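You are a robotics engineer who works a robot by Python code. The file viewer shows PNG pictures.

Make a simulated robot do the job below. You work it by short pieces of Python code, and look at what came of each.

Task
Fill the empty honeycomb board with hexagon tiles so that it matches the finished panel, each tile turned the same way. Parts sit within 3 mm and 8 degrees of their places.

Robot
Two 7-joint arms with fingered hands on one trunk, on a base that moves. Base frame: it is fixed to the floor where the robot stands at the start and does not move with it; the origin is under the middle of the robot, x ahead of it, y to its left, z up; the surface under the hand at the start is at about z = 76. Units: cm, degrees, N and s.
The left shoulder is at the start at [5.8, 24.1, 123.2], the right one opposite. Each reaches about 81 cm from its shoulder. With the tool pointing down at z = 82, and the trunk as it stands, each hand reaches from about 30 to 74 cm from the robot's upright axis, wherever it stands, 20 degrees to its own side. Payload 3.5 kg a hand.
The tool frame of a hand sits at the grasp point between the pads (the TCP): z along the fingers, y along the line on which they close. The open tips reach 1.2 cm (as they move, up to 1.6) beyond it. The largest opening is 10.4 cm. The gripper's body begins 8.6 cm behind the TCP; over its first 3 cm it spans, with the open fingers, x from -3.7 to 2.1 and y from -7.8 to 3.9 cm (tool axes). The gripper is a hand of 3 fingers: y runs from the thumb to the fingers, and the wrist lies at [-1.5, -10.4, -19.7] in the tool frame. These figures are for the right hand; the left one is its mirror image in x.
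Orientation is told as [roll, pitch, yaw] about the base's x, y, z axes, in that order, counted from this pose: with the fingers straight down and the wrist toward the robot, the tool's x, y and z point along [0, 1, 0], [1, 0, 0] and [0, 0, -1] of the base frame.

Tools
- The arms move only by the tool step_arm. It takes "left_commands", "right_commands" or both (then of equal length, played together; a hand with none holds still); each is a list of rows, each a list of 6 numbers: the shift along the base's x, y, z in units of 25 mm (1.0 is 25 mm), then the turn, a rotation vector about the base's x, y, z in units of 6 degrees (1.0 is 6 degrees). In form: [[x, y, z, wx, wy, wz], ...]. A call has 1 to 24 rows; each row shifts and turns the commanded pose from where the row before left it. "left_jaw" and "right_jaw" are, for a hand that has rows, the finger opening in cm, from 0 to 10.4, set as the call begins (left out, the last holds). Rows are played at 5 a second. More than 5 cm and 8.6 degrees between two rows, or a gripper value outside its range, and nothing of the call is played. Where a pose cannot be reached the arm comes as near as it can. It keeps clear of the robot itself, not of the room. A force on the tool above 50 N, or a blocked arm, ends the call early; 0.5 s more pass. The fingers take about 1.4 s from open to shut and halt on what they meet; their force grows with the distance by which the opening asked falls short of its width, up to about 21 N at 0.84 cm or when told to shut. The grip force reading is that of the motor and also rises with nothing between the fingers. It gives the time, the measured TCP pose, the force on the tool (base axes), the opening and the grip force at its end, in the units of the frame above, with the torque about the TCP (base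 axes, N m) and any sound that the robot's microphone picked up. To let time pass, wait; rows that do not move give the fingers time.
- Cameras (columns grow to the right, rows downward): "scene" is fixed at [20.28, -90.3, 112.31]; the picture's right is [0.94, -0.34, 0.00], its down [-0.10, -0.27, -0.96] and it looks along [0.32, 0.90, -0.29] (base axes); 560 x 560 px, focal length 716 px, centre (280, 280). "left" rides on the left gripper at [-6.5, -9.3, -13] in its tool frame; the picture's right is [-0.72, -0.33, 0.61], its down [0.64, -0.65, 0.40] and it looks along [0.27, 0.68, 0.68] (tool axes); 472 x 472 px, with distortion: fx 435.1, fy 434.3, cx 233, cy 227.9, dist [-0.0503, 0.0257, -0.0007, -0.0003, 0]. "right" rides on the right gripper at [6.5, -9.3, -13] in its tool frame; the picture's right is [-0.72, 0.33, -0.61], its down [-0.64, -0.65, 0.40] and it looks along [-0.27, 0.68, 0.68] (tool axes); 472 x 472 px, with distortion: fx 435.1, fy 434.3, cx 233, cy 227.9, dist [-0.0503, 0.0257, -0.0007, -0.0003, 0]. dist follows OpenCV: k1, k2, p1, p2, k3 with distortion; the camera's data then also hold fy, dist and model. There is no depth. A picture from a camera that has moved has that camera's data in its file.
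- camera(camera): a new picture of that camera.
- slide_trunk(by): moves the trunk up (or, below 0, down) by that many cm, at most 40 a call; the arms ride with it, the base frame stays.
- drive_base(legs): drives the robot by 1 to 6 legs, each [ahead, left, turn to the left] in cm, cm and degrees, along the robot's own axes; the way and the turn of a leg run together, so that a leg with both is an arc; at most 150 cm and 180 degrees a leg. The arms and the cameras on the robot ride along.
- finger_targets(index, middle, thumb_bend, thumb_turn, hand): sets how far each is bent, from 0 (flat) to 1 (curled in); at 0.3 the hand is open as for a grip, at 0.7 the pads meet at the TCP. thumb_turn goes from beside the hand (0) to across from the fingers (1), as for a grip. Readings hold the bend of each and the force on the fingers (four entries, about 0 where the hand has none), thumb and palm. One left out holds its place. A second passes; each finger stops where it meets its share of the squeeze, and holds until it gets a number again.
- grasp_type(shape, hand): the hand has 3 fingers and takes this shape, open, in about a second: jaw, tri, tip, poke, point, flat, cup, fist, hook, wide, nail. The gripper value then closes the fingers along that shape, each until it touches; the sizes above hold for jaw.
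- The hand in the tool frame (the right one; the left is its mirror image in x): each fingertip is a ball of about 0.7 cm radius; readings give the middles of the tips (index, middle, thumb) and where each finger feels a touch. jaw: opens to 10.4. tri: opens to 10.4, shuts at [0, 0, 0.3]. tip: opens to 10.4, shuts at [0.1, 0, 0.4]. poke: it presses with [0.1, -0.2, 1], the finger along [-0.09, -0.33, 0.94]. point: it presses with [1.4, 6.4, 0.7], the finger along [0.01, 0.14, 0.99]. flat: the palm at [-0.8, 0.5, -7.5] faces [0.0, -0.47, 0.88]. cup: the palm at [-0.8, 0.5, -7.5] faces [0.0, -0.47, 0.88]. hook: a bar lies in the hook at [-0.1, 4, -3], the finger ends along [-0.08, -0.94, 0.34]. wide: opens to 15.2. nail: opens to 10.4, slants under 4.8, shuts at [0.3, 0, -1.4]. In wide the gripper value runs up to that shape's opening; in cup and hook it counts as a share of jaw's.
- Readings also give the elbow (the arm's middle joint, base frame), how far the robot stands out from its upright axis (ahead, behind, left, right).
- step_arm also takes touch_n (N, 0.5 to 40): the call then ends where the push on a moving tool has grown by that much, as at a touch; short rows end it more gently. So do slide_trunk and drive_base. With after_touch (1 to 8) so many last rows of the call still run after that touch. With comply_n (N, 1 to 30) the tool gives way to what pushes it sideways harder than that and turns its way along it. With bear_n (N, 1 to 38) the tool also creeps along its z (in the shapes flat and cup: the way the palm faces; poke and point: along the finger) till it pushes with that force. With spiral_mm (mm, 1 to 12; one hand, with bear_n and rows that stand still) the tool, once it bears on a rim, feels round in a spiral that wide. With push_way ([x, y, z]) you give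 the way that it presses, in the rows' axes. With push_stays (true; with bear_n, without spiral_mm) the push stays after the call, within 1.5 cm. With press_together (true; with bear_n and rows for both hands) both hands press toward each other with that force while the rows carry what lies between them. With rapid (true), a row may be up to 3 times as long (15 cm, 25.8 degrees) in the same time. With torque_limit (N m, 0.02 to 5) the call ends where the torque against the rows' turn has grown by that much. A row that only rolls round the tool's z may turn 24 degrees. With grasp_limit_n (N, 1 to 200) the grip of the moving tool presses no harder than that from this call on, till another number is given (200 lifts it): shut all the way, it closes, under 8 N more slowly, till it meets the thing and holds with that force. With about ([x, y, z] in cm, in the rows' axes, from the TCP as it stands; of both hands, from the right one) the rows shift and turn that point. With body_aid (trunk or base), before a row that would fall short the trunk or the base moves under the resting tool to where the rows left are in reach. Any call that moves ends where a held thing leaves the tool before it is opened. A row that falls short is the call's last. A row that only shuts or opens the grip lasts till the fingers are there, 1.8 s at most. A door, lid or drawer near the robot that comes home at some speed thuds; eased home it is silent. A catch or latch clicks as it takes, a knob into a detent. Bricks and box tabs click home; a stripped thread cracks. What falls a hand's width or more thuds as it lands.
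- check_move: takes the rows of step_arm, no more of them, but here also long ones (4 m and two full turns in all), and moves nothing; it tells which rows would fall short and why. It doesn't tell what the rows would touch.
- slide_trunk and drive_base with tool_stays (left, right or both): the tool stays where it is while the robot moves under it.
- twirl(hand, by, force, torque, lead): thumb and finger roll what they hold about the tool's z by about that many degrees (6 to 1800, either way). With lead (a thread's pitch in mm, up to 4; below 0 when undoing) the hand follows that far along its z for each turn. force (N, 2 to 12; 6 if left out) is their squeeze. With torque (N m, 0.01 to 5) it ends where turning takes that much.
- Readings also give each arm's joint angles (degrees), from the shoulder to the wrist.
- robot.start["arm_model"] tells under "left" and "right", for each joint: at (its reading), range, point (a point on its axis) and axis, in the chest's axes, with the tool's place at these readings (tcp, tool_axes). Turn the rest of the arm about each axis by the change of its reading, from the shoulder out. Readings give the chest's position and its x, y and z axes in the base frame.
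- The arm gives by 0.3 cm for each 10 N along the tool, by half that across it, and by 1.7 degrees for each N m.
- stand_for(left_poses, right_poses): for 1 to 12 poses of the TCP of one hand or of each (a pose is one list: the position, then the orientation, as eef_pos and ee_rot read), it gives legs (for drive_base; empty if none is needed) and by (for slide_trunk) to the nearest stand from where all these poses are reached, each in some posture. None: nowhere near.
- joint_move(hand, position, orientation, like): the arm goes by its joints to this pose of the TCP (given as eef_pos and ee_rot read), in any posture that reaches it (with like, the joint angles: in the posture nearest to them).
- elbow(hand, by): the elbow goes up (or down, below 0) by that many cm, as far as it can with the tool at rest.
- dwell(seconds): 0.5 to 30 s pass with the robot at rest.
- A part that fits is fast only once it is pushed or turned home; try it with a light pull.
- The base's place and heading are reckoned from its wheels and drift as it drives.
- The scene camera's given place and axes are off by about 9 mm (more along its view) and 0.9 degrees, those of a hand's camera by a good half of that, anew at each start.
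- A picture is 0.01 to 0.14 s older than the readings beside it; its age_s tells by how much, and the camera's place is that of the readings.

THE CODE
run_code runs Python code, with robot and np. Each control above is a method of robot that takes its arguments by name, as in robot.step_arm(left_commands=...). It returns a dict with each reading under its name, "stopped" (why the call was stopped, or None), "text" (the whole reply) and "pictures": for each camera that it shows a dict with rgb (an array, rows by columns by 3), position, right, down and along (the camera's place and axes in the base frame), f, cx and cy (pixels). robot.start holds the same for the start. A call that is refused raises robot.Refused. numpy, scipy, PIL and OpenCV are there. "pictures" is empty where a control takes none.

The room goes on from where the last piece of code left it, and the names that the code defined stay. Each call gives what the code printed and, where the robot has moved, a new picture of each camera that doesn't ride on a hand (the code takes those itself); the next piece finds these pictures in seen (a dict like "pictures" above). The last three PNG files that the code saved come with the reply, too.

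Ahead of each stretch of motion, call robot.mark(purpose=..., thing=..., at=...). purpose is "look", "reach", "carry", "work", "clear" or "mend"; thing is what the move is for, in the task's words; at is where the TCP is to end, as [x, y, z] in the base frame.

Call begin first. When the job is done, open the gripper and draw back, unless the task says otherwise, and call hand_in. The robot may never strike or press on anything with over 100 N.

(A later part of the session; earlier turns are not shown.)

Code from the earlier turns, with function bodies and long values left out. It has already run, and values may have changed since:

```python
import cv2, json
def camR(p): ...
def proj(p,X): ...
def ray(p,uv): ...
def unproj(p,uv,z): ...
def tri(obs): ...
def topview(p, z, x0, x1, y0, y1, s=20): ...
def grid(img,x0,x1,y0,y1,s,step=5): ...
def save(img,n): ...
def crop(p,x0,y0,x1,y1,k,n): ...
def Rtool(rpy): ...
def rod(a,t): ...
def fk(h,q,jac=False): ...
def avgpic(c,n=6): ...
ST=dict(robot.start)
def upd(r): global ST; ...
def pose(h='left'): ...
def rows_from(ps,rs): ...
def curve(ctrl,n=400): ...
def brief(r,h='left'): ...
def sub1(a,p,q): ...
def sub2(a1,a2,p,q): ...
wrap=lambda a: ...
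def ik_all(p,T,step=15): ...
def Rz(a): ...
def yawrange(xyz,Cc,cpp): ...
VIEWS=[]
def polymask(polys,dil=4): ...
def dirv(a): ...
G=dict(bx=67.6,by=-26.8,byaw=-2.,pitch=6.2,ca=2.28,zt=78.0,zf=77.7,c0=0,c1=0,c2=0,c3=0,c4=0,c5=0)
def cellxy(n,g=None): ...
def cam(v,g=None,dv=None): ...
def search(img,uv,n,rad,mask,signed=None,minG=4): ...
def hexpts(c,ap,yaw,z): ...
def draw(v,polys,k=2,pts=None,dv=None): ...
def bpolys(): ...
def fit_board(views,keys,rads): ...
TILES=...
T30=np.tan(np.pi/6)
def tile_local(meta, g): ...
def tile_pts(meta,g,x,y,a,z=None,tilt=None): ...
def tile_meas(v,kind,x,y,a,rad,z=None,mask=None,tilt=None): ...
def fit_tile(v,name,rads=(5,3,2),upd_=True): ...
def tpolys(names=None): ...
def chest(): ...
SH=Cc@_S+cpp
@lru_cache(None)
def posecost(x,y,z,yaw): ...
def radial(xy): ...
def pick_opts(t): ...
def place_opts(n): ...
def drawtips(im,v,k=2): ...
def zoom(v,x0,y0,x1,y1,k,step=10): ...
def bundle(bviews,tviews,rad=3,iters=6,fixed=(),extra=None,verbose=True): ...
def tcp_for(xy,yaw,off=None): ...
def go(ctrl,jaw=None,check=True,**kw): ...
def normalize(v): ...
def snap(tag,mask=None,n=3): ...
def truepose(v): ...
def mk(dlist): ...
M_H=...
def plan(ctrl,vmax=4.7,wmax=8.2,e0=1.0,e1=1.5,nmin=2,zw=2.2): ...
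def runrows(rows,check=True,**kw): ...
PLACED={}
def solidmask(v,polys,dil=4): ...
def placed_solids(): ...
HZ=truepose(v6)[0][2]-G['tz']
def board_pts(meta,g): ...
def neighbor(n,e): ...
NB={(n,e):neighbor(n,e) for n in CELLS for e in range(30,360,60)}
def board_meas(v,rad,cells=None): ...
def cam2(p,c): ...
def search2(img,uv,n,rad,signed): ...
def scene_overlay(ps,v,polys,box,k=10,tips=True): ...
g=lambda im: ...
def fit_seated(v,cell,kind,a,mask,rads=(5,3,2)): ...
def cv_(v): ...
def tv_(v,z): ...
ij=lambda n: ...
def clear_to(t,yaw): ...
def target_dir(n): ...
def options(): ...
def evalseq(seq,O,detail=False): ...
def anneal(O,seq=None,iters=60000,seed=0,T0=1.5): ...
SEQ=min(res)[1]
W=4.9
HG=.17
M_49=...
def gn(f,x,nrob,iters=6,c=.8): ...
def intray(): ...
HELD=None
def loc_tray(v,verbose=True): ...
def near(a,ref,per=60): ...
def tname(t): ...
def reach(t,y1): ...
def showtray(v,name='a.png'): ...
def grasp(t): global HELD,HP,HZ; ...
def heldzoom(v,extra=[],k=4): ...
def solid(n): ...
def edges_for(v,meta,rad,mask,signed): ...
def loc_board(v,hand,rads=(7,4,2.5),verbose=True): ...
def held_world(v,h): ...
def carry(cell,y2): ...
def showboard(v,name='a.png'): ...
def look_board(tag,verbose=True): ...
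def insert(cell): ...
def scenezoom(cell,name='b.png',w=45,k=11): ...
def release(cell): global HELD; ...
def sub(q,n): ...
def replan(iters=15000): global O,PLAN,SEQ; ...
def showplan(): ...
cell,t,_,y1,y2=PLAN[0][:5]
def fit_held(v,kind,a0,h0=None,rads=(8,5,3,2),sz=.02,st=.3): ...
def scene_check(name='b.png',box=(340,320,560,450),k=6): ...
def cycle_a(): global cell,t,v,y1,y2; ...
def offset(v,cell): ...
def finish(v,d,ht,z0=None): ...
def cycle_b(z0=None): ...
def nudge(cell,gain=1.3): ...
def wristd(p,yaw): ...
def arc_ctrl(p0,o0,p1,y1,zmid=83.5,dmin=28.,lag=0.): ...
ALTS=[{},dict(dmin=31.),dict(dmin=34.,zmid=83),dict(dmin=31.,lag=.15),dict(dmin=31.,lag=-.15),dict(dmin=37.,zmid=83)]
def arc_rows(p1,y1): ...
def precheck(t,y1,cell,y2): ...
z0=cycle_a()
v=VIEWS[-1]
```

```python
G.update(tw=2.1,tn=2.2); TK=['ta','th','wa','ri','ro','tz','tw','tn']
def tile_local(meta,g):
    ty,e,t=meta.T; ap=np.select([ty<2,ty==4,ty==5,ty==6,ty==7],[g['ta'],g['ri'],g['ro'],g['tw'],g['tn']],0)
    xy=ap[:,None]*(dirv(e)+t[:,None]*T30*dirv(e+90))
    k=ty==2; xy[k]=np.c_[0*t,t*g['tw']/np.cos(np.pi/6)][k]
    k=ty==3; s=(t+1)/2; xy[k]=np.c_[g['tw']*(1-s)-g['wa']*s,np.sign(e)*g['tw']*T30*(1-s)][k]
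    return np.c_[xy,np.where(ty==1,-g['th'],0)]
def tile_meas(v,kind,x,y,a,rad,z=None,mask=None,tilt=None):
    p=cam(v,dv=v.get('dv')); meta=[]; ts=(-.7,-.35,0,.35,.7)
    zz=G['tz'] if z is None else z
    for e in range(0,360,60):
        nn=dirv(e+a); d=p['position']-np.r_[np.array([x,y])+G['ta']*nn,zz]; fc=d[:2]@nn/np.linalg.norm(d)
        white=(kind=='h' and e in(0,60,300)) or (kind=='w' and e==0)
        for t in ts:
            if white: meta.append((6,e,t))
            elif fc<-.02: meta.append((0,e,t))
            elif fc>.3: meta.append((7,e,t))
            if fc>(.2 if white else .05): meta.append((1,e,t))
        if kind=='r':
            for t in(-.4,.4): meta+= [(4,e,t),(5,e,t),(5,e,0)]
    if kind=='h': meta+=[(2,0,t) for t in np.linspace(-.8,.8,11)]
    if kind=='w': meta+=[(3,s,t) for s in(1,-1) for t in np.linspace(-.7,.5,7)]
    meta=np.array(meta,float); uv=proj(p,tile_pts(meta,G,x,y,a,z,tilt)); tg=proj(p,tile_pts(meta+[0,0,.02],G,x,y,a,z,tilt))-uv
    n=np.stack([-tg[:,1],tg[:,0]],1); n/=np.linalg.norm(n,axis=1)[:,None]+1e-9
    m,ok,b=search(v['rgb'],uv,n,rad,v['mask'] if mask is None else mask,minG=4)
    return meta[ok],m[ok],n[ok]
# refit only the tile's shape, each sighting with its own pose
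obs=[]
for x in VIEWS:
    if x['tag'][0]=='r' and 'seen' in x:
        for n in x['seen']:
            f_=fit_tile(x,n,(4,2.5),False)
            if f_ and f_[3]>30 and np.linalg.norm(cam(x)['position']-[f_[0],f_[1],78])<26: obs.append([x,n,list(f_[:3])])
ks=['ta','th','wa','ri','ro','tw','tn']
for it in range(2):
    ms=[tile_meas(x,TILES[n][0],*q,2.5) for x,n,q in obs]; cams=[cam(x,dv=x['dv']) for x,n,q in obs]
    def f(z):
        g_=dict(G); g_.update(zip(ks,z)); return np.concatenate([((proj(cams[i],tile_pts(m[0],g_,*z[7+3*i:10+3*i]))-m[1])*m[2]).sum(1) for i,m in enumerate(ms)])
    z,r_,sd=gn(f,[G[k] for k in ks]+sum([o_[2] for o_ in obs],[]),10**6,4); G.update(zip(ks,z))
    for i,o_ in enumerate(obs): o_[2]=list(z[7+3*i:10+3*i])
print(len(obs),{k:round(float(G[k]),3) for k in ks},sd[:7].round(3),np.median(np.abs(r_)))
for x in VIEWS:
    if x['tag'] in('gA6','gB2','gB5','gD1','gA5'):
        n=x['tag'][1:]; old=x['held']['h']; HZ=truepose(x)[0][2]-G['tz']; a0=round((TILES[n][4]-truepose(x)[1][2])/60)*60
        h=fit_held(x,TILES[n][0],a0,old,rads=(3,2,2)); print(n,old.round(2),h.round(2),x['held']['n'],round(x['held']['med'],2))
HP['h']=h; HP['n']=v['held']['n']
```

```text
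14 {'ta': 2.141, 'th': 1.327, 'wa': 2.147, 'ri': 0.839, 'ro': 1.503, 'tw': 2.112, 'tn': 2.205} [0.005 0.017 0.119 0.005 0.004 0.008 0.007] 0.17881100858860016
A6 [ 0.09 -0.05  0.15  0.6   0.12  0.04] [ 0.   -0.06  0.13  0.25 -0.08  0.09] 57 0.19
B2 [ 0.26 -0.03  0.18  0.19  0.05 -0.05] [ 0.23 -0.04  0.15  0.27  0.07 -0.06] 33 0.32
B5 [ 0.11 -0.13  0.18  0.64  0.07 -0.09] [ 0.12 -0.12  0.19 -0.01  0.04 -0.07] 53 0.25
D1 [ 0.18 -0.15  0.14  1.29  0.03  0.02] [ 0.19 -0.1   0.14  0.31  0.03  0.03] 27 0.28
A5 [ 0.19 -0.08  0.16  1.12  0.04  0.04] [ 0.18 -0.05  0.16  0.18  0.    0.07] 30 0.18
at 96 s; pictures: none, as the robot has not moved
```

```python
def tile_local(meta,g):
    ty,e,t=meta.T; ap=np.select([ty==0,ty==1,ty==4,ty==5,ty==6,ty==7],[g['ta'],g['tn'],g['ri'],g['ro'],g['tw'],g['tn']],0)
    xy=ap[:,None]*(dirv(e)+t[:,None]*T30*dirv(e+90))
    k=ty==2; xy[k]=np.c_[0*t,t*g['tw']/np.cos(np.pi/6)][k]
    k=ty==3; s=(t+1)/2; xy[k]=np.c_[g['tw']*(1-s)-g['wa']*s,np.sign(e)*g['tw']*T30*(1-s)][k]
    return np.c_[xy,np.where(ty==1,-g['th'],0)]
G['th']=1.23
for it in range(2):
    ms=[tile_meas(x,TILES[n][0],*q,2.5) for x,n,q in obs]
    z,r_,sd=gn(f,[G[k] for k in ks]+sum([o_[2] for o_ in obs],[]),10**6,4); G.update(zip(ks,z))
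    for i,o_ in enumerate(obs): o_[2]=list(z[7+3*i:10+3*i])
print({k:round(float(G[k]),3) for k in ks},np.median(np.abs(r_)))
BIAS=np.array([-.04,-.065])
HZ=truepose(v)[0][2]-G['tz']; HP['h']=fit_held(v,'h',HP['a0'],HP['h'],rads=(2,2)); print(HP,v['held']['med'])
cycle_b(heldzoom(v))
```

```text
{'ta': 2.14, 'th': 1.218, 'wa': 2.132, 'ri': 0.839, 'ro': 1.503, 'tw': 2.114, 'tn': 2.196} 0.17798851377631145
{'h': array([ 0.17936381, -0.04960109,  0.1563804 ,  0.27235122,  0.01070397,  0.0547801 ]), 'a0': 0, 'n': 30} 0.14302080184427166
carry h90 20 t 100.7 stop None pos [67.69, -13.56, 80.43] rot [0.0, 0.1, -91.8] F [-0.6, 0.1, 0.2] w 4.04 gf 5.6 elb [52.42, 19.47, 100.4] q [12.3, 63.5, -7.0, 103.8, 85.3, -61.6, -38.9]
 dv [ 0.06 -0.05  0.02 -0.11  0.01 -0.03] sd [0.015 0.024 0.025] n 259 38 res 0.14
 in hand [ 0.26 -0.07  0.15 -1.24  0.03  0.03] 27 0.17 True
 insert corr [-0.07  0.06] 0.8 t 102.7 stopped in row 7  F [0.1, -0.2, 0.4] [3.9, 2.1, 0.0, 0.0, 5.8, 0.0] [[-0.65, 2.16, 0.49], [1.14, 2.21, 0.33], [0.06, -2.33, 0.27]]
 dv [ 0.12 -0.02 -0.01 -0.05  0.01 -0.01] sd [0.018 0.024 0.022] n 260 37 res 0.14
 in hand [ 0.22 -0.1   0.15 -0.72  0.01  0.02] 25 0.44 False
 left over [0.   0.08] -0.7 underside over rim -0.16 tcp over rim 1.21
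 open t 103.8 w 4.78 F [0.4, -0.1, 0.4] [0.1, 0.3, 0.1, 0.0, 0.0, 0.0] None seated [ 0.04 -0.02 -1.27 -0.05  4.06  1.67 19.  ]
at 104 s; pictures: scene, b.png, c.png
```

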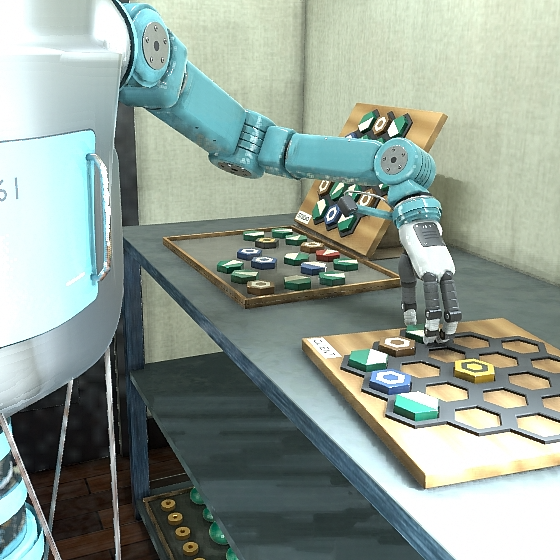

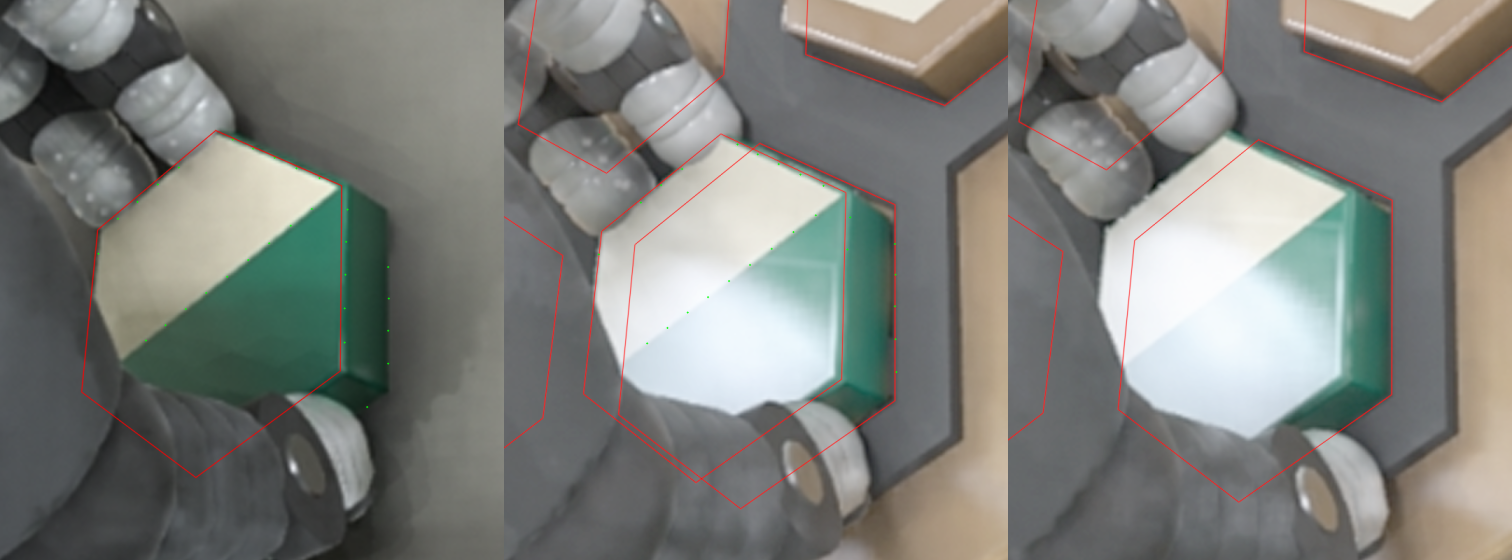

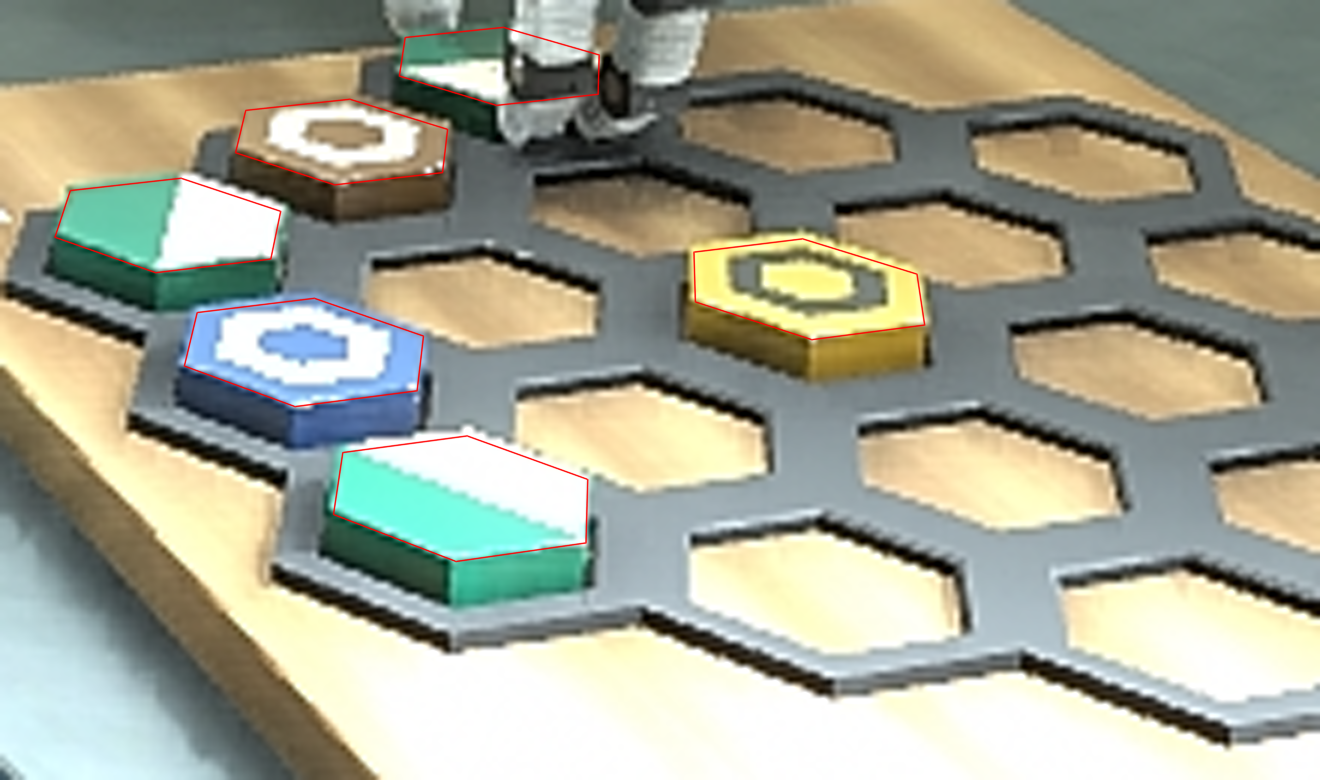

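```python
O=options(); SEQ=[(n,t_) for n,t_ in SEQ if n not in PLACED]; print(evalseq(SEQ,O))
res=[anneal(O,seed=s,iters=30000) for s in range(3)]+[(evalseq(SEQ,O),SEQ)]; print([round(r_[0],2) for r_ in res]); SEQ=min(res)[1]; PLAN=evalseq(SEQ,O,True); showplan()
print({n:np.round(TILES[n][2:],1).tolist() for n in intray()})
```

```text
20.897032020318484
[np.float64(20.9), np.float64(21.71), np.float64(21.72), np.float64(20.9)]
w150 C1 cost 2.8 y1 -80 y2 -92 clear 0.18 (False, True)
h270 B1 cost 1.3 y1 -16 y2 -32 clear 0.59 (False, False)
r240 A1 cost 2.2 y1 -18 y2 -92 clear 0.69 (False, False)
h330 C3 cost 0.2 y1 -29 y2 -32 clear 0.50 (False, False)
w330 D6 cost 4.4 y1 105 y2 -92 clear 0.27 (False, False)
w210 A3 cost 3.0 y1 -28 y2 -32 clear 0.56 (False, True)
h30 C6 cost 0.1 y1 44 y2 -32 clear 0.94 (False, False)
w270 D5 cost 1.4 y1 104 y2 -32 clear 0.52 (False, True)
r300 B4 cost 0.4 y1 32 y2 -32 clear 7.41 (False, True)
r60 B3 cost 0.7 y1 90 y2 28 clear 9.81 (False, False)
w90 D2 cost 0.8 y1 40 y2 -32 clear 0.37 (False, True)
w30 A2 cost 2.9 y1 93 y2 -32 clear 3.00 (False, True)
r0 D4 cost 0.8 y1 87 y2 -32 clear 0.53 (False, True)
{'A1': [54.2, 15.1, 42.4], 'A2': [53.4, 21.8, -27.1], 'A3': [52.6, 28.4, 31.6], 'B1': [60.8, 15.8, 103.7], 'B3': [59.2, 29.2, 29.9], 'B4': [58.4, 35.9, 32.4], 'C1': [67.4, 16.6, -20.4], 'C2': [66.6, 23.3, 33.9], 'C3': [65.9, 30.0, 150.8], 'C5': [64.3, 43.3, 29.2], 'C6': [63.4, 49.9, -75.5], 'D2': [73.2, 24.0, -20.5], 'D3': [72.5, 30.7, 39.9], 'D4': [72.0, 37.4, 26.9], 'D5': [70.8, 44.0, 224.0], 'D6': [70.0, 50.7, -15.3]}
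at 104 s; pictures: none, as the robot has not moved
```

```python
WREL=4.9
def release(cell):
    global HELD,W
    t=HELD; tp,to=truepose(VIEWS[-1]); Xh,a=held_world(VIEWS[-1],HP['h']); a=near(30+G['byaw'],a)
    e=int(round((to[2]-G['byaw']-30)/60)*60+30)%360; tight=NB[cell,(e+180)%360] in PLACED or NB[cell,e] in PLACED
    robot.mark(purpose='clear',thing=tname(t),at=[float(tp[0]),float(tp[1]),float(tp[2]+2)])
    r=upd(robot.step_arm(left_commands=mk([[0,0,0]]),left_jaw=4.74 if tight else 4.9)); W=5.05 if tight else 4.9
    PLACED[cell]=t; HELD=None; v=snap('o'+cell,M_49); loc_board(v,M_49,verbose=False)
    print(' open t',r['t'],'w',r['left_grip_width'],'F',r['left_force'],r['left_finger forces'],r.get('left_touch'),'seated',fit_seated(v,cell,TILES[t][0],a,M_49))
    return v
def cycle_a():
    global cell,t,y1,y2,v
    replan(3000); cell,t,_,y1,y2=PLAN[0][:5]; print('==',cell,t,TILES[t][:2],round(y1),round(y2),'clear %.2f'%PLAN[0][5],PLAN[0][6:])
    tx=precheck(t,y1,cell,y2)
    assert tx.startswith('every row'),tx
    v=reach(t,y1); assert not ST['stopped']; showtray(v,'a.png'); scene_check('c.png')
    v=grasp(t); HP['n']=v['held']['n']; return heldzoom(v)
def finish(v,d,ht,z0=None):
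    z1=g(heldzoom(v,bpolys(),4)); ok=ht<-.07 and np.linalg.norm(d)<.18
    ims=([z0] if z0 is not None else [])+[z1]
    if ok:
        v=release(cell); ims.append(g(draw(v,bpolys(),k=4,dv=v['dv'])[215*4:415*4,180*4:360*4]))
    else: print('NOT RELEASED')
    im=np.hstack(ims); save(cv2.resize(im,None,fx=.7,fy=.7,interpolation=cv2.INTER_AREA),'b.png')
    return ok
z0=cycle_a(); cycle_b(z0)
```

```text
== w150 C1 ['w', 'green'] -80 -92 clear 0.18 (False, True)
 path {}
reach C1 11 t 106.4 stop None pos [67.24, 16.57, 79.98] rot [0.0, 0.1, -80.7] F [0.4, 0.2, -0.3] w 4.87 gf 0.0 elb [39.18, 27.61, 100.1] q [-35.0, 46.7, 58.1, 88.4, 96.8, -82.9, -76.3]
 dv [-0.   -0.03  0.01 -0.01 -0.02  0.01] res 0.21 {'B1': [-0.03, 0.03, -0.01, 36.0], 'C1': [0.03, 0.0, 0.13, 40.0]}
 grasp corr [0.03 0.09] 0.3 t 108.6 w 4.15 F [-0.3, -0.5, 0.4] [2.4, 1.8, 0.0, 0.1, 4.2, 0.1] [[-0.56, 2.19, 0.42], [1.08, 2.24, 0.42], [-0.05, -2.2, 0.32]]
 held [ 0.12 -0.08  0.11  0.89 -0.02 -0.02] 35 0.42 moved {}
carry w150 13 t 111.6 stop None pos [62.07, -22.83, 80.27] rot [0.3, 0.0, -92.6] F [0.4, 0.0, -0.1] w 3.94 gf 6.1 elb [53.69, 13.36, 96.75] q [26.9, 52.9, -22.7, 110.7, 68.2, -64.9, -21.0]
 dv [ 0.11 -0.05 -0.02 -0.07 -0.03  0.04] sd [0.012 0.025 0.024] n 147 21 res 0.19
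 in hand [ 0.16 -0.1   0.11  0.08 -0.   -0.01] 23 0.25 False
 insert corr [-0.06  0.08] 0.1 t 113.8 stopped in row 8  F [0.1, -0.4, 0.1] [3.1, 2.0, 0.0, 0.0, 5.6, 0.1] [[-0.59, 2.22, 0.44], [1.07, 2.2, 0.35], [0.03, -2.31, 0.39]]
 dv [ 0.07 -0.01 -0.02 -0.04  0.05  0.03] sd [0.012 0.022 0.02 ] n 145 21 res 0.15
 in hand [ 0.08 -0.15  0.11  0.31 -0.04 -0.  ] 27 0.44 False
 left over [-0.    0.09] 0.1 underside over rim -0.07 tcp over rim 1.26
 nudge [-0.    0.12] 0.1 t 115.1 stopped in row 4  F [-0.6, -1.2, 0.6] [4.3, 2.2, 0.0, 0.0, 5.6, 0.0] [[-0.59, 2.16, 0.41], [1.15, 2.18, 0.39], [0.03, -2.18, 0.29]]
 dv [-0.02 -0.03 -0.03 -0.02  0.09  0.01] sd [0.012 0.02  0.02 ] n 146 23 res 0.17
 in hand [ 0.1  -0.11  0.11  1.2   0.02  0.01] 27 0.45 False
 left over [ 0.   -0.04] 0.1 underside over rim -0.05 tcp over rim 1.28
NOT RELEASED
at 115 s; pictures: scene, a.png, c.png, b.png
```

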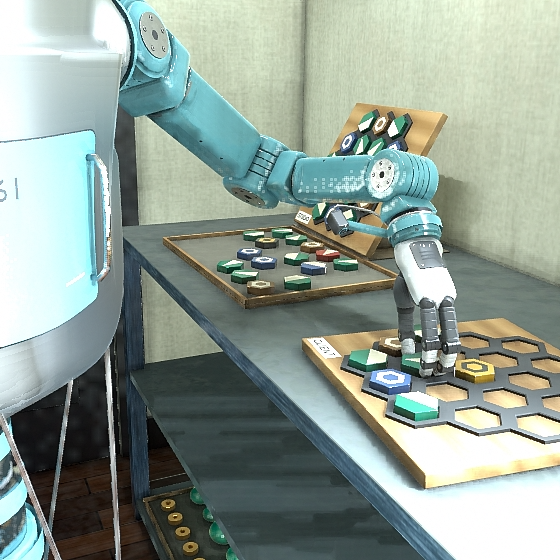

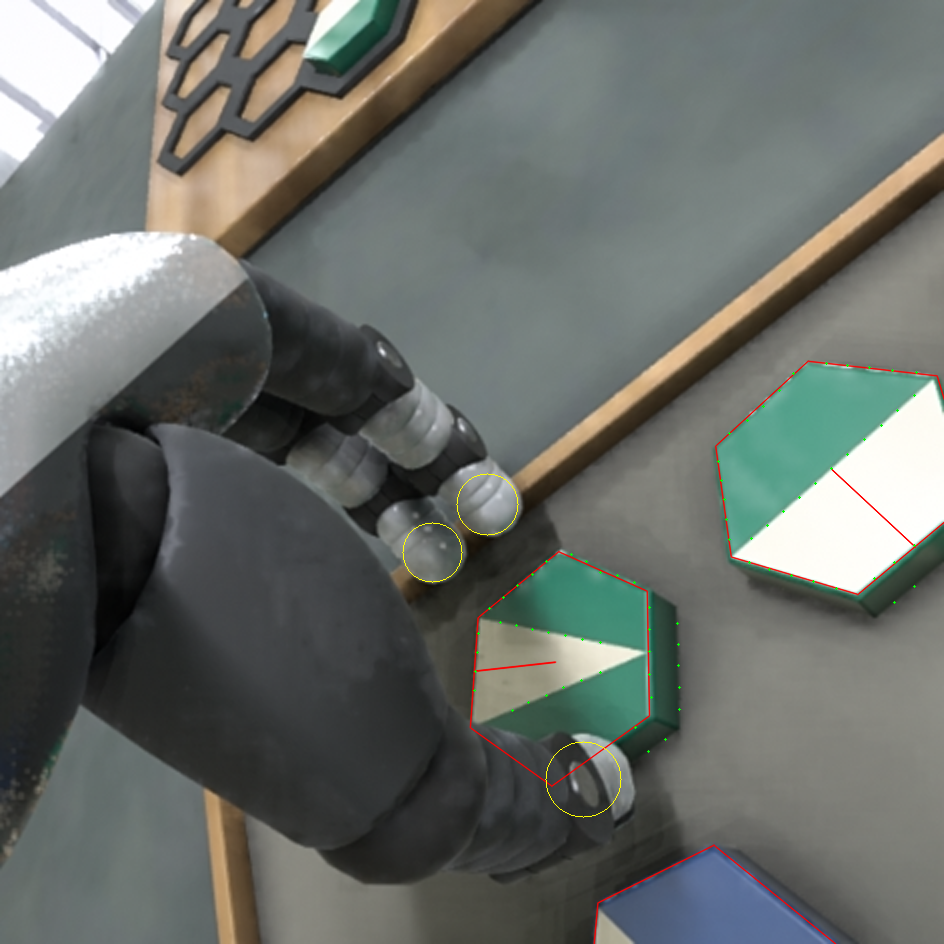

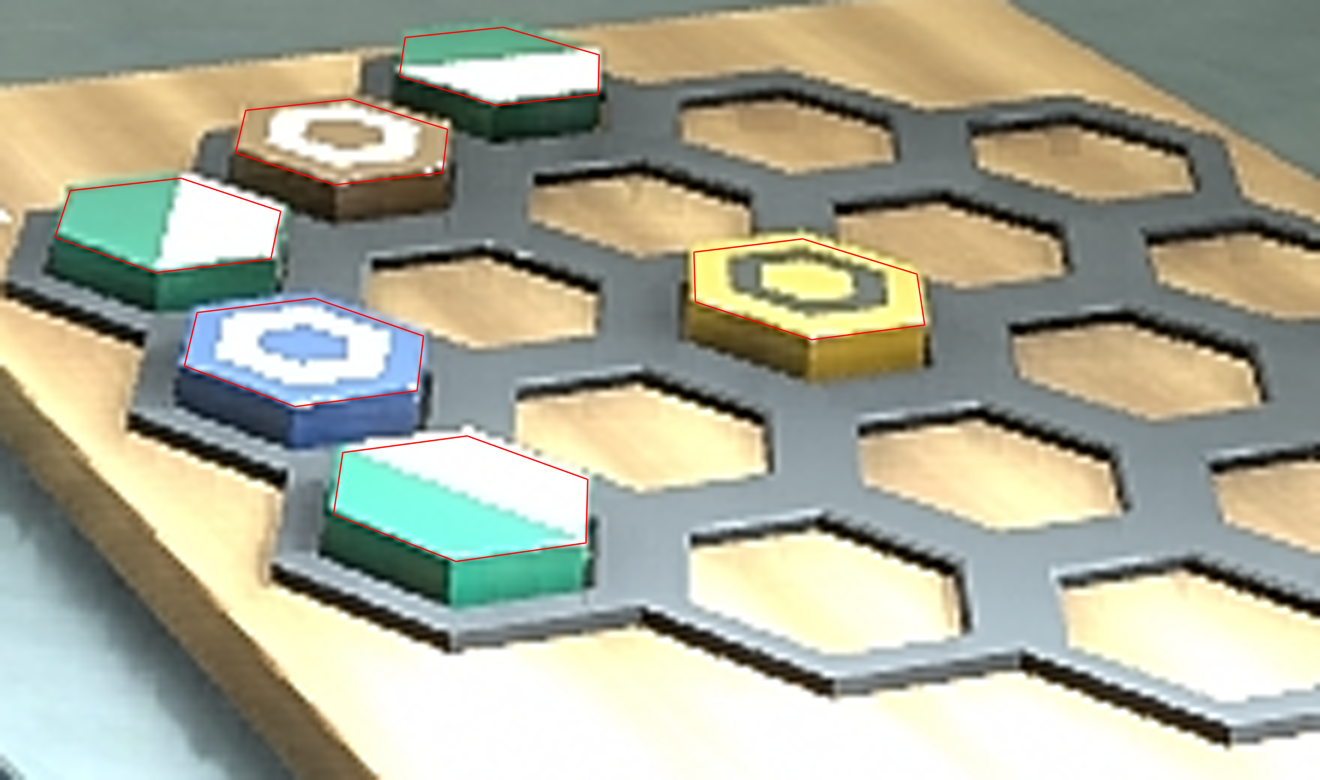

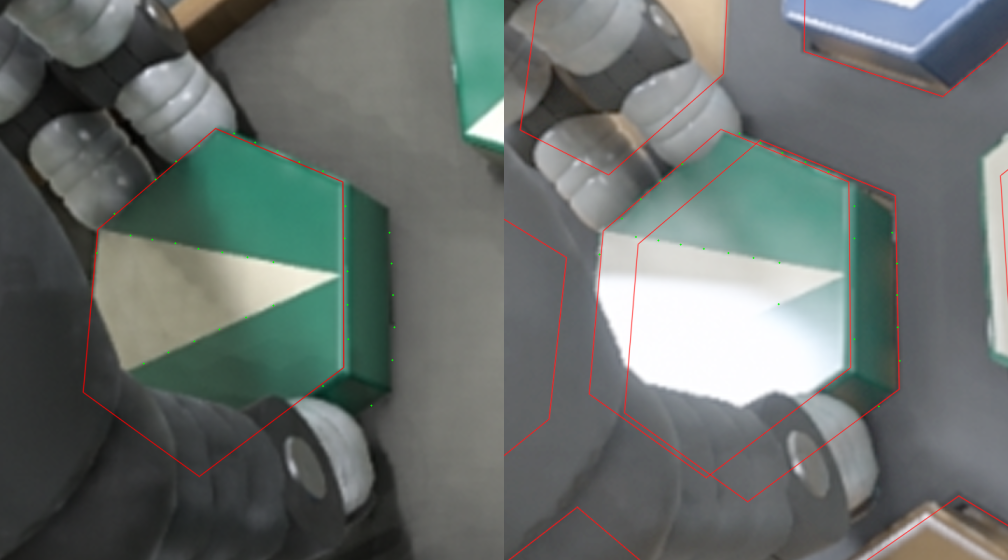

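```python
HG=.2
def entered(v,d,ht):
    top=truepose(v)[0][2]-G['zt']; n=np.linalg.norm(d)
    return (ht<-.08 and n<.18) or (top<1.31 and ht<-.03 and n<.11)
def finish(v,d,ht,z0=None):
    z1=g(heldzoom(v,bpolys(),4)); ok=entered(v,d,ht)
    ims=([z0] if z0 is not None else [])+[z1]
    if ok:
        v=release(cell); ims.append(g(draw(v,bpolys(),k=4,dv=v['dv'])[215*4:415*4,180*4:360*4]))
    else: print('NOT RELEASED')
    im=np.hstack(ims); save(cv2.resize(im,None,fx=.7,fy=.7,interpolation=cv2.INTER_AREA),'b.png')
    return ok
def cycle_b(z0=None):
    v=carry(cell,y2); v,d,dy,ht=insert(cell)
    if not entered(v,d,ht) and np.linalg.norm(d)>.05: v,d,dy,ht=nudge(cell)
    return finish(v,d,ht,z0)
v=VIEWS[-1]; d,dy,ht=offset(v,cell); finish(v,d,ht); scene_check('c.png')
save(g(draw(VIEWS[-1],[],dv=VIEWS[-1]['dv'])),'a.png')
```

```text
open t 116.3 w 4.66 F [0.5, -0.1, -0.1] [0.1, 0.1, 0.0, 0.1, 0.5, 0.0] [None, None, [-0.31, -3.84, 0.81]] seated [-0.14  0.3  -0.21  0.57  3.96  1.26 18.  ]
at 116 s; pictures: scene, b.png, c.png, a.png
```

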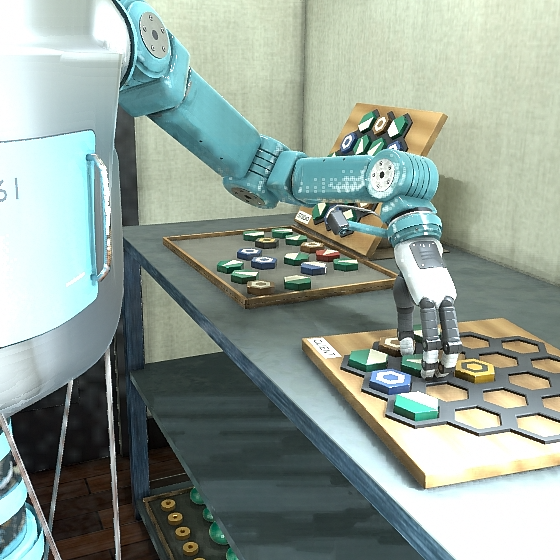

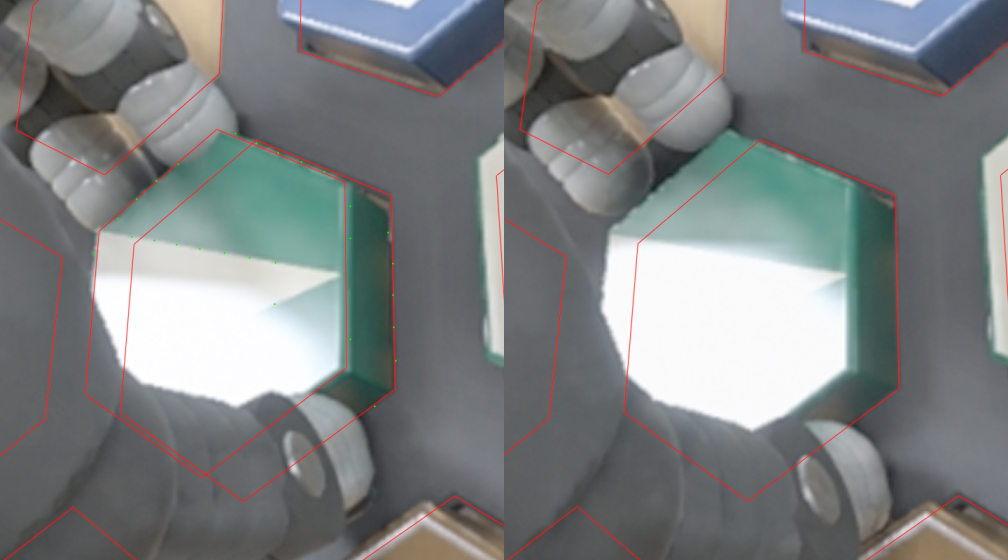

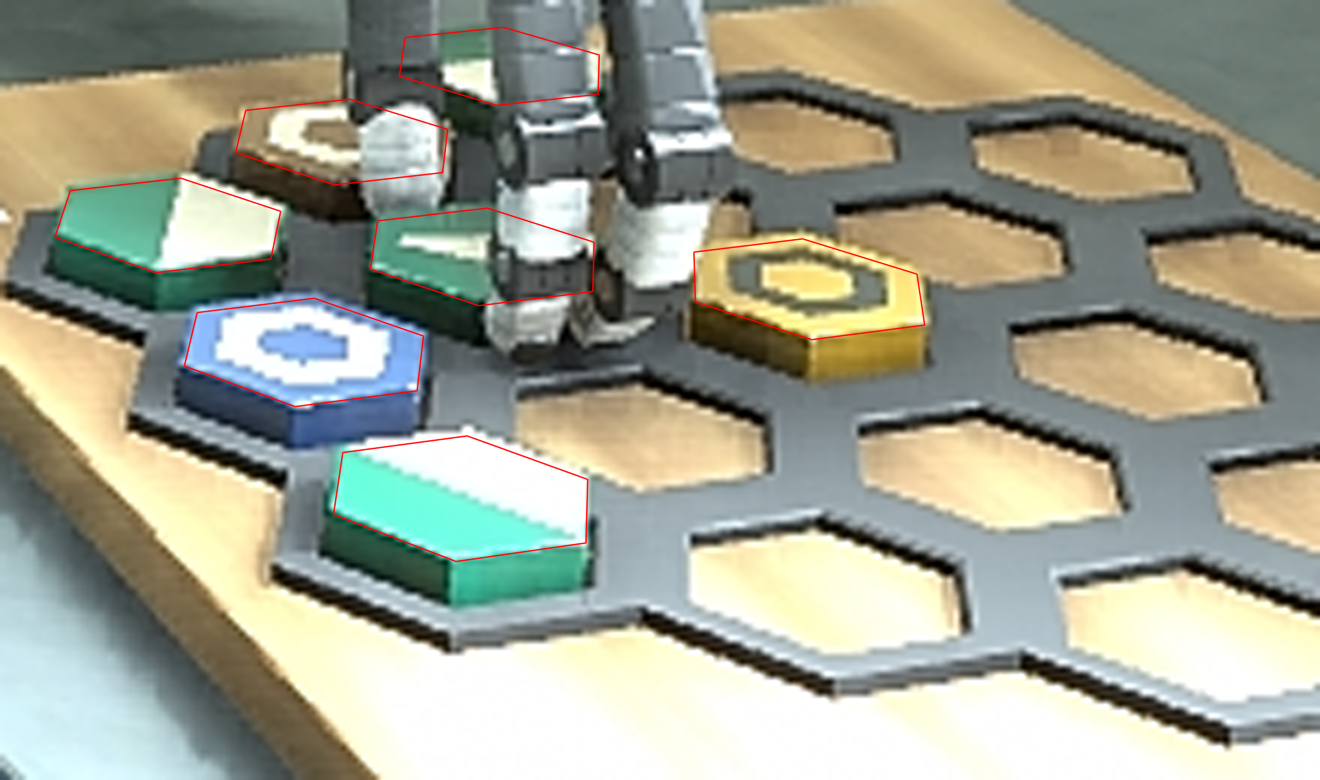

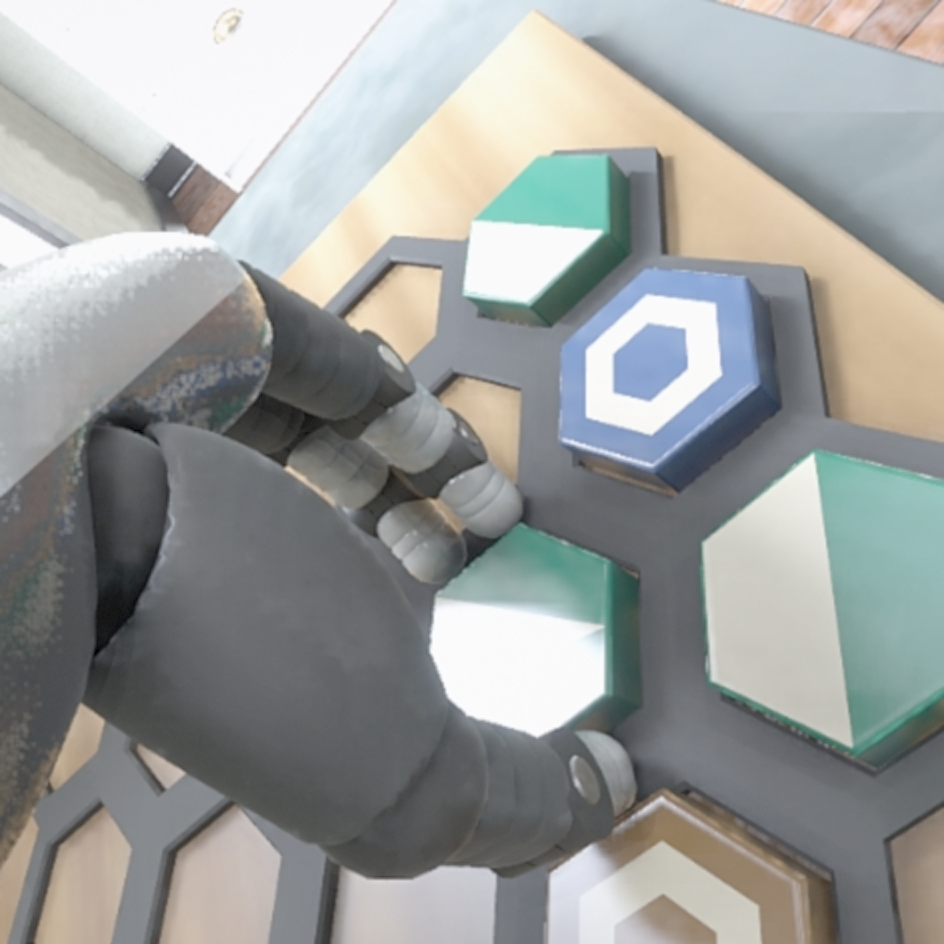

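```python
TIGHT=True
_arc=arc_ctrl
def arc_ctrl(p0,o0,p1,y1,**kw):
    c=_arc(p0,o0,p1,y1,**kw)
    if TIGHT and HELD is None and np.linalg.norm(np.array(p0)-truepose(VIEWS[-1])[0])<.01:
        s=np.r_[dirv(o0[2])*.12,0,0,0,0]; c=[c[0],c[0]+s+[0,0,.1,0,0,0],c[1]+s,c[2]+s]+c[3:]
    return c
def reach(t,y1):
    y1=near(TILES[t][4],y1); c=tcp_for(TILES[t][2:4],y1)
    rows,q=arc_rows([*c,G['tz']+1.85],y1)
    if TIGHT:   # first the small step away from the neighbour
        s=np.r_[dirv(ST['left_ee_rot'][2])*.1,.12,0,0,0]/2.5; rows=[list(map(float,s)),list(map(float,np.array(rows[0])-s))]+rows[1:]
    robot.mark(purpose='reach',thing=tname(t),at=[float(c[0]),float(c[1]),float(G['tz']+HG)])
    r=runrows(rows,False); print('reach',t,len(rows),end=' '); brief(r)
    v=snap('r'+t,M_49); loc_tray(v); return v
def release(cell):
    global HELD,TIGHT
    t=HELD; tp,to=truepose(VIEWS[-1]); Xh,a=held_world(VIEWS[-1],HP['h']); a=near(30+G['byaw'],a)
    e=int(round((to[2]-G['byaw']-30)/60)*60+30)%360; TIGHT=NB[cell,(e+180)%360] in PLACED
    robot.mark(purpose='clear',thing=tname(t),at=[float(tp[0]),float(tp[1]),float(tp[2]+2)])
    r=upd(robot.step_arm(left_commands=mk([[0,0,0]]),left_jaw=4.65 if TIGHT else 4.9))
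    PLACED[cell]=t; HELD=None; v=snap('o'+cell,M_49); loc_board(v,M_49,verbose=False)
    print(' open t',r['t'],'w',r['left_grip_width'],'F',r['left_force'],r['left_finger forces'],r.get('left_touch'),'seated',fit_seated(v,cell,TILES[t][0],a,M_49))
    return v
def grasp(t):
    global HELD,HZ,HP,TIGHT
    v=VIEWS[-1]; tp,to=truepose(v); assert t in v['seen'],'tile not seen'
    y1=near(TILES[t][4],to[2]); c=tcp_for(TILES[t][2:4],y1); d=c-tp[:2]; dz=tp[2]-(G['tz']+HG); dy=y1-to[2]
    assert np.linalg.norm(d)<.9 and abs(dy)<13,(d,dy)
    if np.linalg.norm(d)>.25 or abs(dy)>3 or TIGHT: dl=[[d[0]*.6,d[1]*.6,-.1,-to[0]*.6,-to[1]*.6,dy*.6],[d[0]*.4,d[1]*.4,-.2,-to[0]*.4,-to[1]*.4,dy*.4]]; dz-=.3
    else: dl=[[d[0],d[1],-.35,-to[0],-to[1],dy]]; dz-=.35
    dl+=[[0,0,-dz*f] for f in(.35,.35,.3)]
    r=upd(robot.step_arm(left_commands=mk(dl),touch_n=4,**(dict(left_jaw=5.06) if TIGHT else {}))); TIGHT=False
    if r['stopped']: brief(r); print(r.get('left_touch')); snap('x',M_49); raise RuntimeError('touch on the way down')
    r=upd(robot.step_arm(left_commands=mk([[0,0,0]]),left_jaw=0,grasp_limit_n=6))
    print(' grasp corr',d.round(2),round(dy,1),'t',r['t'],'w',r['left_grip_width'],'F',r['left_force'],r['left_finger forces'],r.get('left_touch'))
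    HELD=t; v=snap('g'+t,M_H)
    v['mask']=M_H|solidmask(v,[np.r_[hexpts(TILES[t][2:4],2.3,y1+30,G['tz']),hexpts(TILES[t][2:4],2.3,y1+30,G['tz']-1.25)]])
    try: loc_tray(v,False)
    except Exception as e: v['dv']=np.zeros(6); v['seen']={}
    v['mask']=M_H; tp,to=truepose(v); HZ=tp[2]-G['tz']; a0=round((TILES[t][4]-y1)/60)*60
    h=fit_held(v,TILES[t][0],a0,[.15,-.1,HZ,0,0,0],rads=(6,4,2.5,2),sz=.02,st=.5); HP=dict(h=h,a0=a0,n=v['held']['n'])
    moved={k:list(map(float,a)) for k,a in v['seen'].items() if np.hypot(a[0],a[1])>.1}
    print(' held',h.round(2),v['held']['n'],round(v['held']['med'],2),'moved',moved)
    assert 3.7<r['left_grip_width']<4.45 and v['held']['med']<.65 and np.hypot(h[0]-.15,h[1]+.1)<.4 and abs(h[3])<5,'odd grasp'
    return v
z0=cycle_a(); cycle_b(z0)
```

```text
== h270 B1 ['h', 'green'] -16 -32 clear 1.67 (False, False)
 path {}
reach B1 15 t 119.8 stop None pos [60.54, 15.87, 79.89] rot [-0.4, 0.1, -16.3] F [0.1, 0.3, 0.2] w 4.64 gf 0.0 elb [23.61, 26.21, 99.01] q [-48.3, 19.4, 60.4, 128.4, 56.2, -58.4, 0.9]
 dv [ 0.07  0.05  0.04  0.02 -0.01 -0.01] res 0.23 {'A1': [-0.04, 0.01, -0.47, 38.0], 'B1': [-0.01, -0.06, -0.07, 39.0], 'C3': [-0.03, -0.01, 0.11, 26.0], 'D3': [0.0, 0.0, 0.04, 29.0]}
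 grasp corr [ 0.12 -0.25] 0.0 t 122.5 w 3.97 F [-0.1, -0.5, 0.5] [3.5, 2.2, 0.1, 0.0, 5.8, 0.1] [[-0.65, 2.07, 0.41], [1.1, 2.08, 0.37], [0.03, -2.32, 0.25]]
 held [ 0.29 -0.14  0.17 -0.04  0.04 -0.04] 31 0.54 moved {}
carry h270 16 t 126.1 stop None pos [67.25, -38.83, 80.51] rot [0.0, 0.0, -31.4] F [0.9, 0.0, -0.2] w 3.93 gf 6.0 elb [51.52, -6.29, 91.93] q [47.5, 16.9, -33.1, 88.9, 8.7, -84.0, 41.7]
 dv [ 0.   -0.1   0.03  0.07  0.    0.14] sd [0.036 0.015 0.048] n 66 0 res 0.21
 in hand [ 0.27 -0.15  0.17  0.45 -0.04  0.05] 28 0.21 True
 insert corr [-0.1   0.05] -0.5 t 127.9 stopped in row 7  F [0.4, 1.2, 1.3] [4.0, 2.1, 0.0, 0.0, 5.9, 0.0] [[-0.66, 2.07, 0.35], [1.16, 2.12, 0.4], [-0.15, -2.31, 0.41]]
 dv [ 0.08 -0.15  0.02  0.07 -0.    0.11] sd [0.03  0.012 0.036] n 74 0 res 0.22
 in hand [ 0.25 -0.17  0.17  0.44 -0.03  0.04] 29 0.22 True
 left over [-0.02 -0.03] -0.0 underside over rim -0.16 tcp over rim 1.23
 open t 129.0 w 4.78 F [-0.4, -0.2, 0.5] [0.0, 0.3, 0.1, 0.0, 0.0, 0.0] [None, [0.65, 3.0, 1.19], None] seated [-0.19 -0.    0.35  0.35 -1.73  2.37 21.  ]
at 129 s; pictures: scene, a.png, c.png, b.png
```

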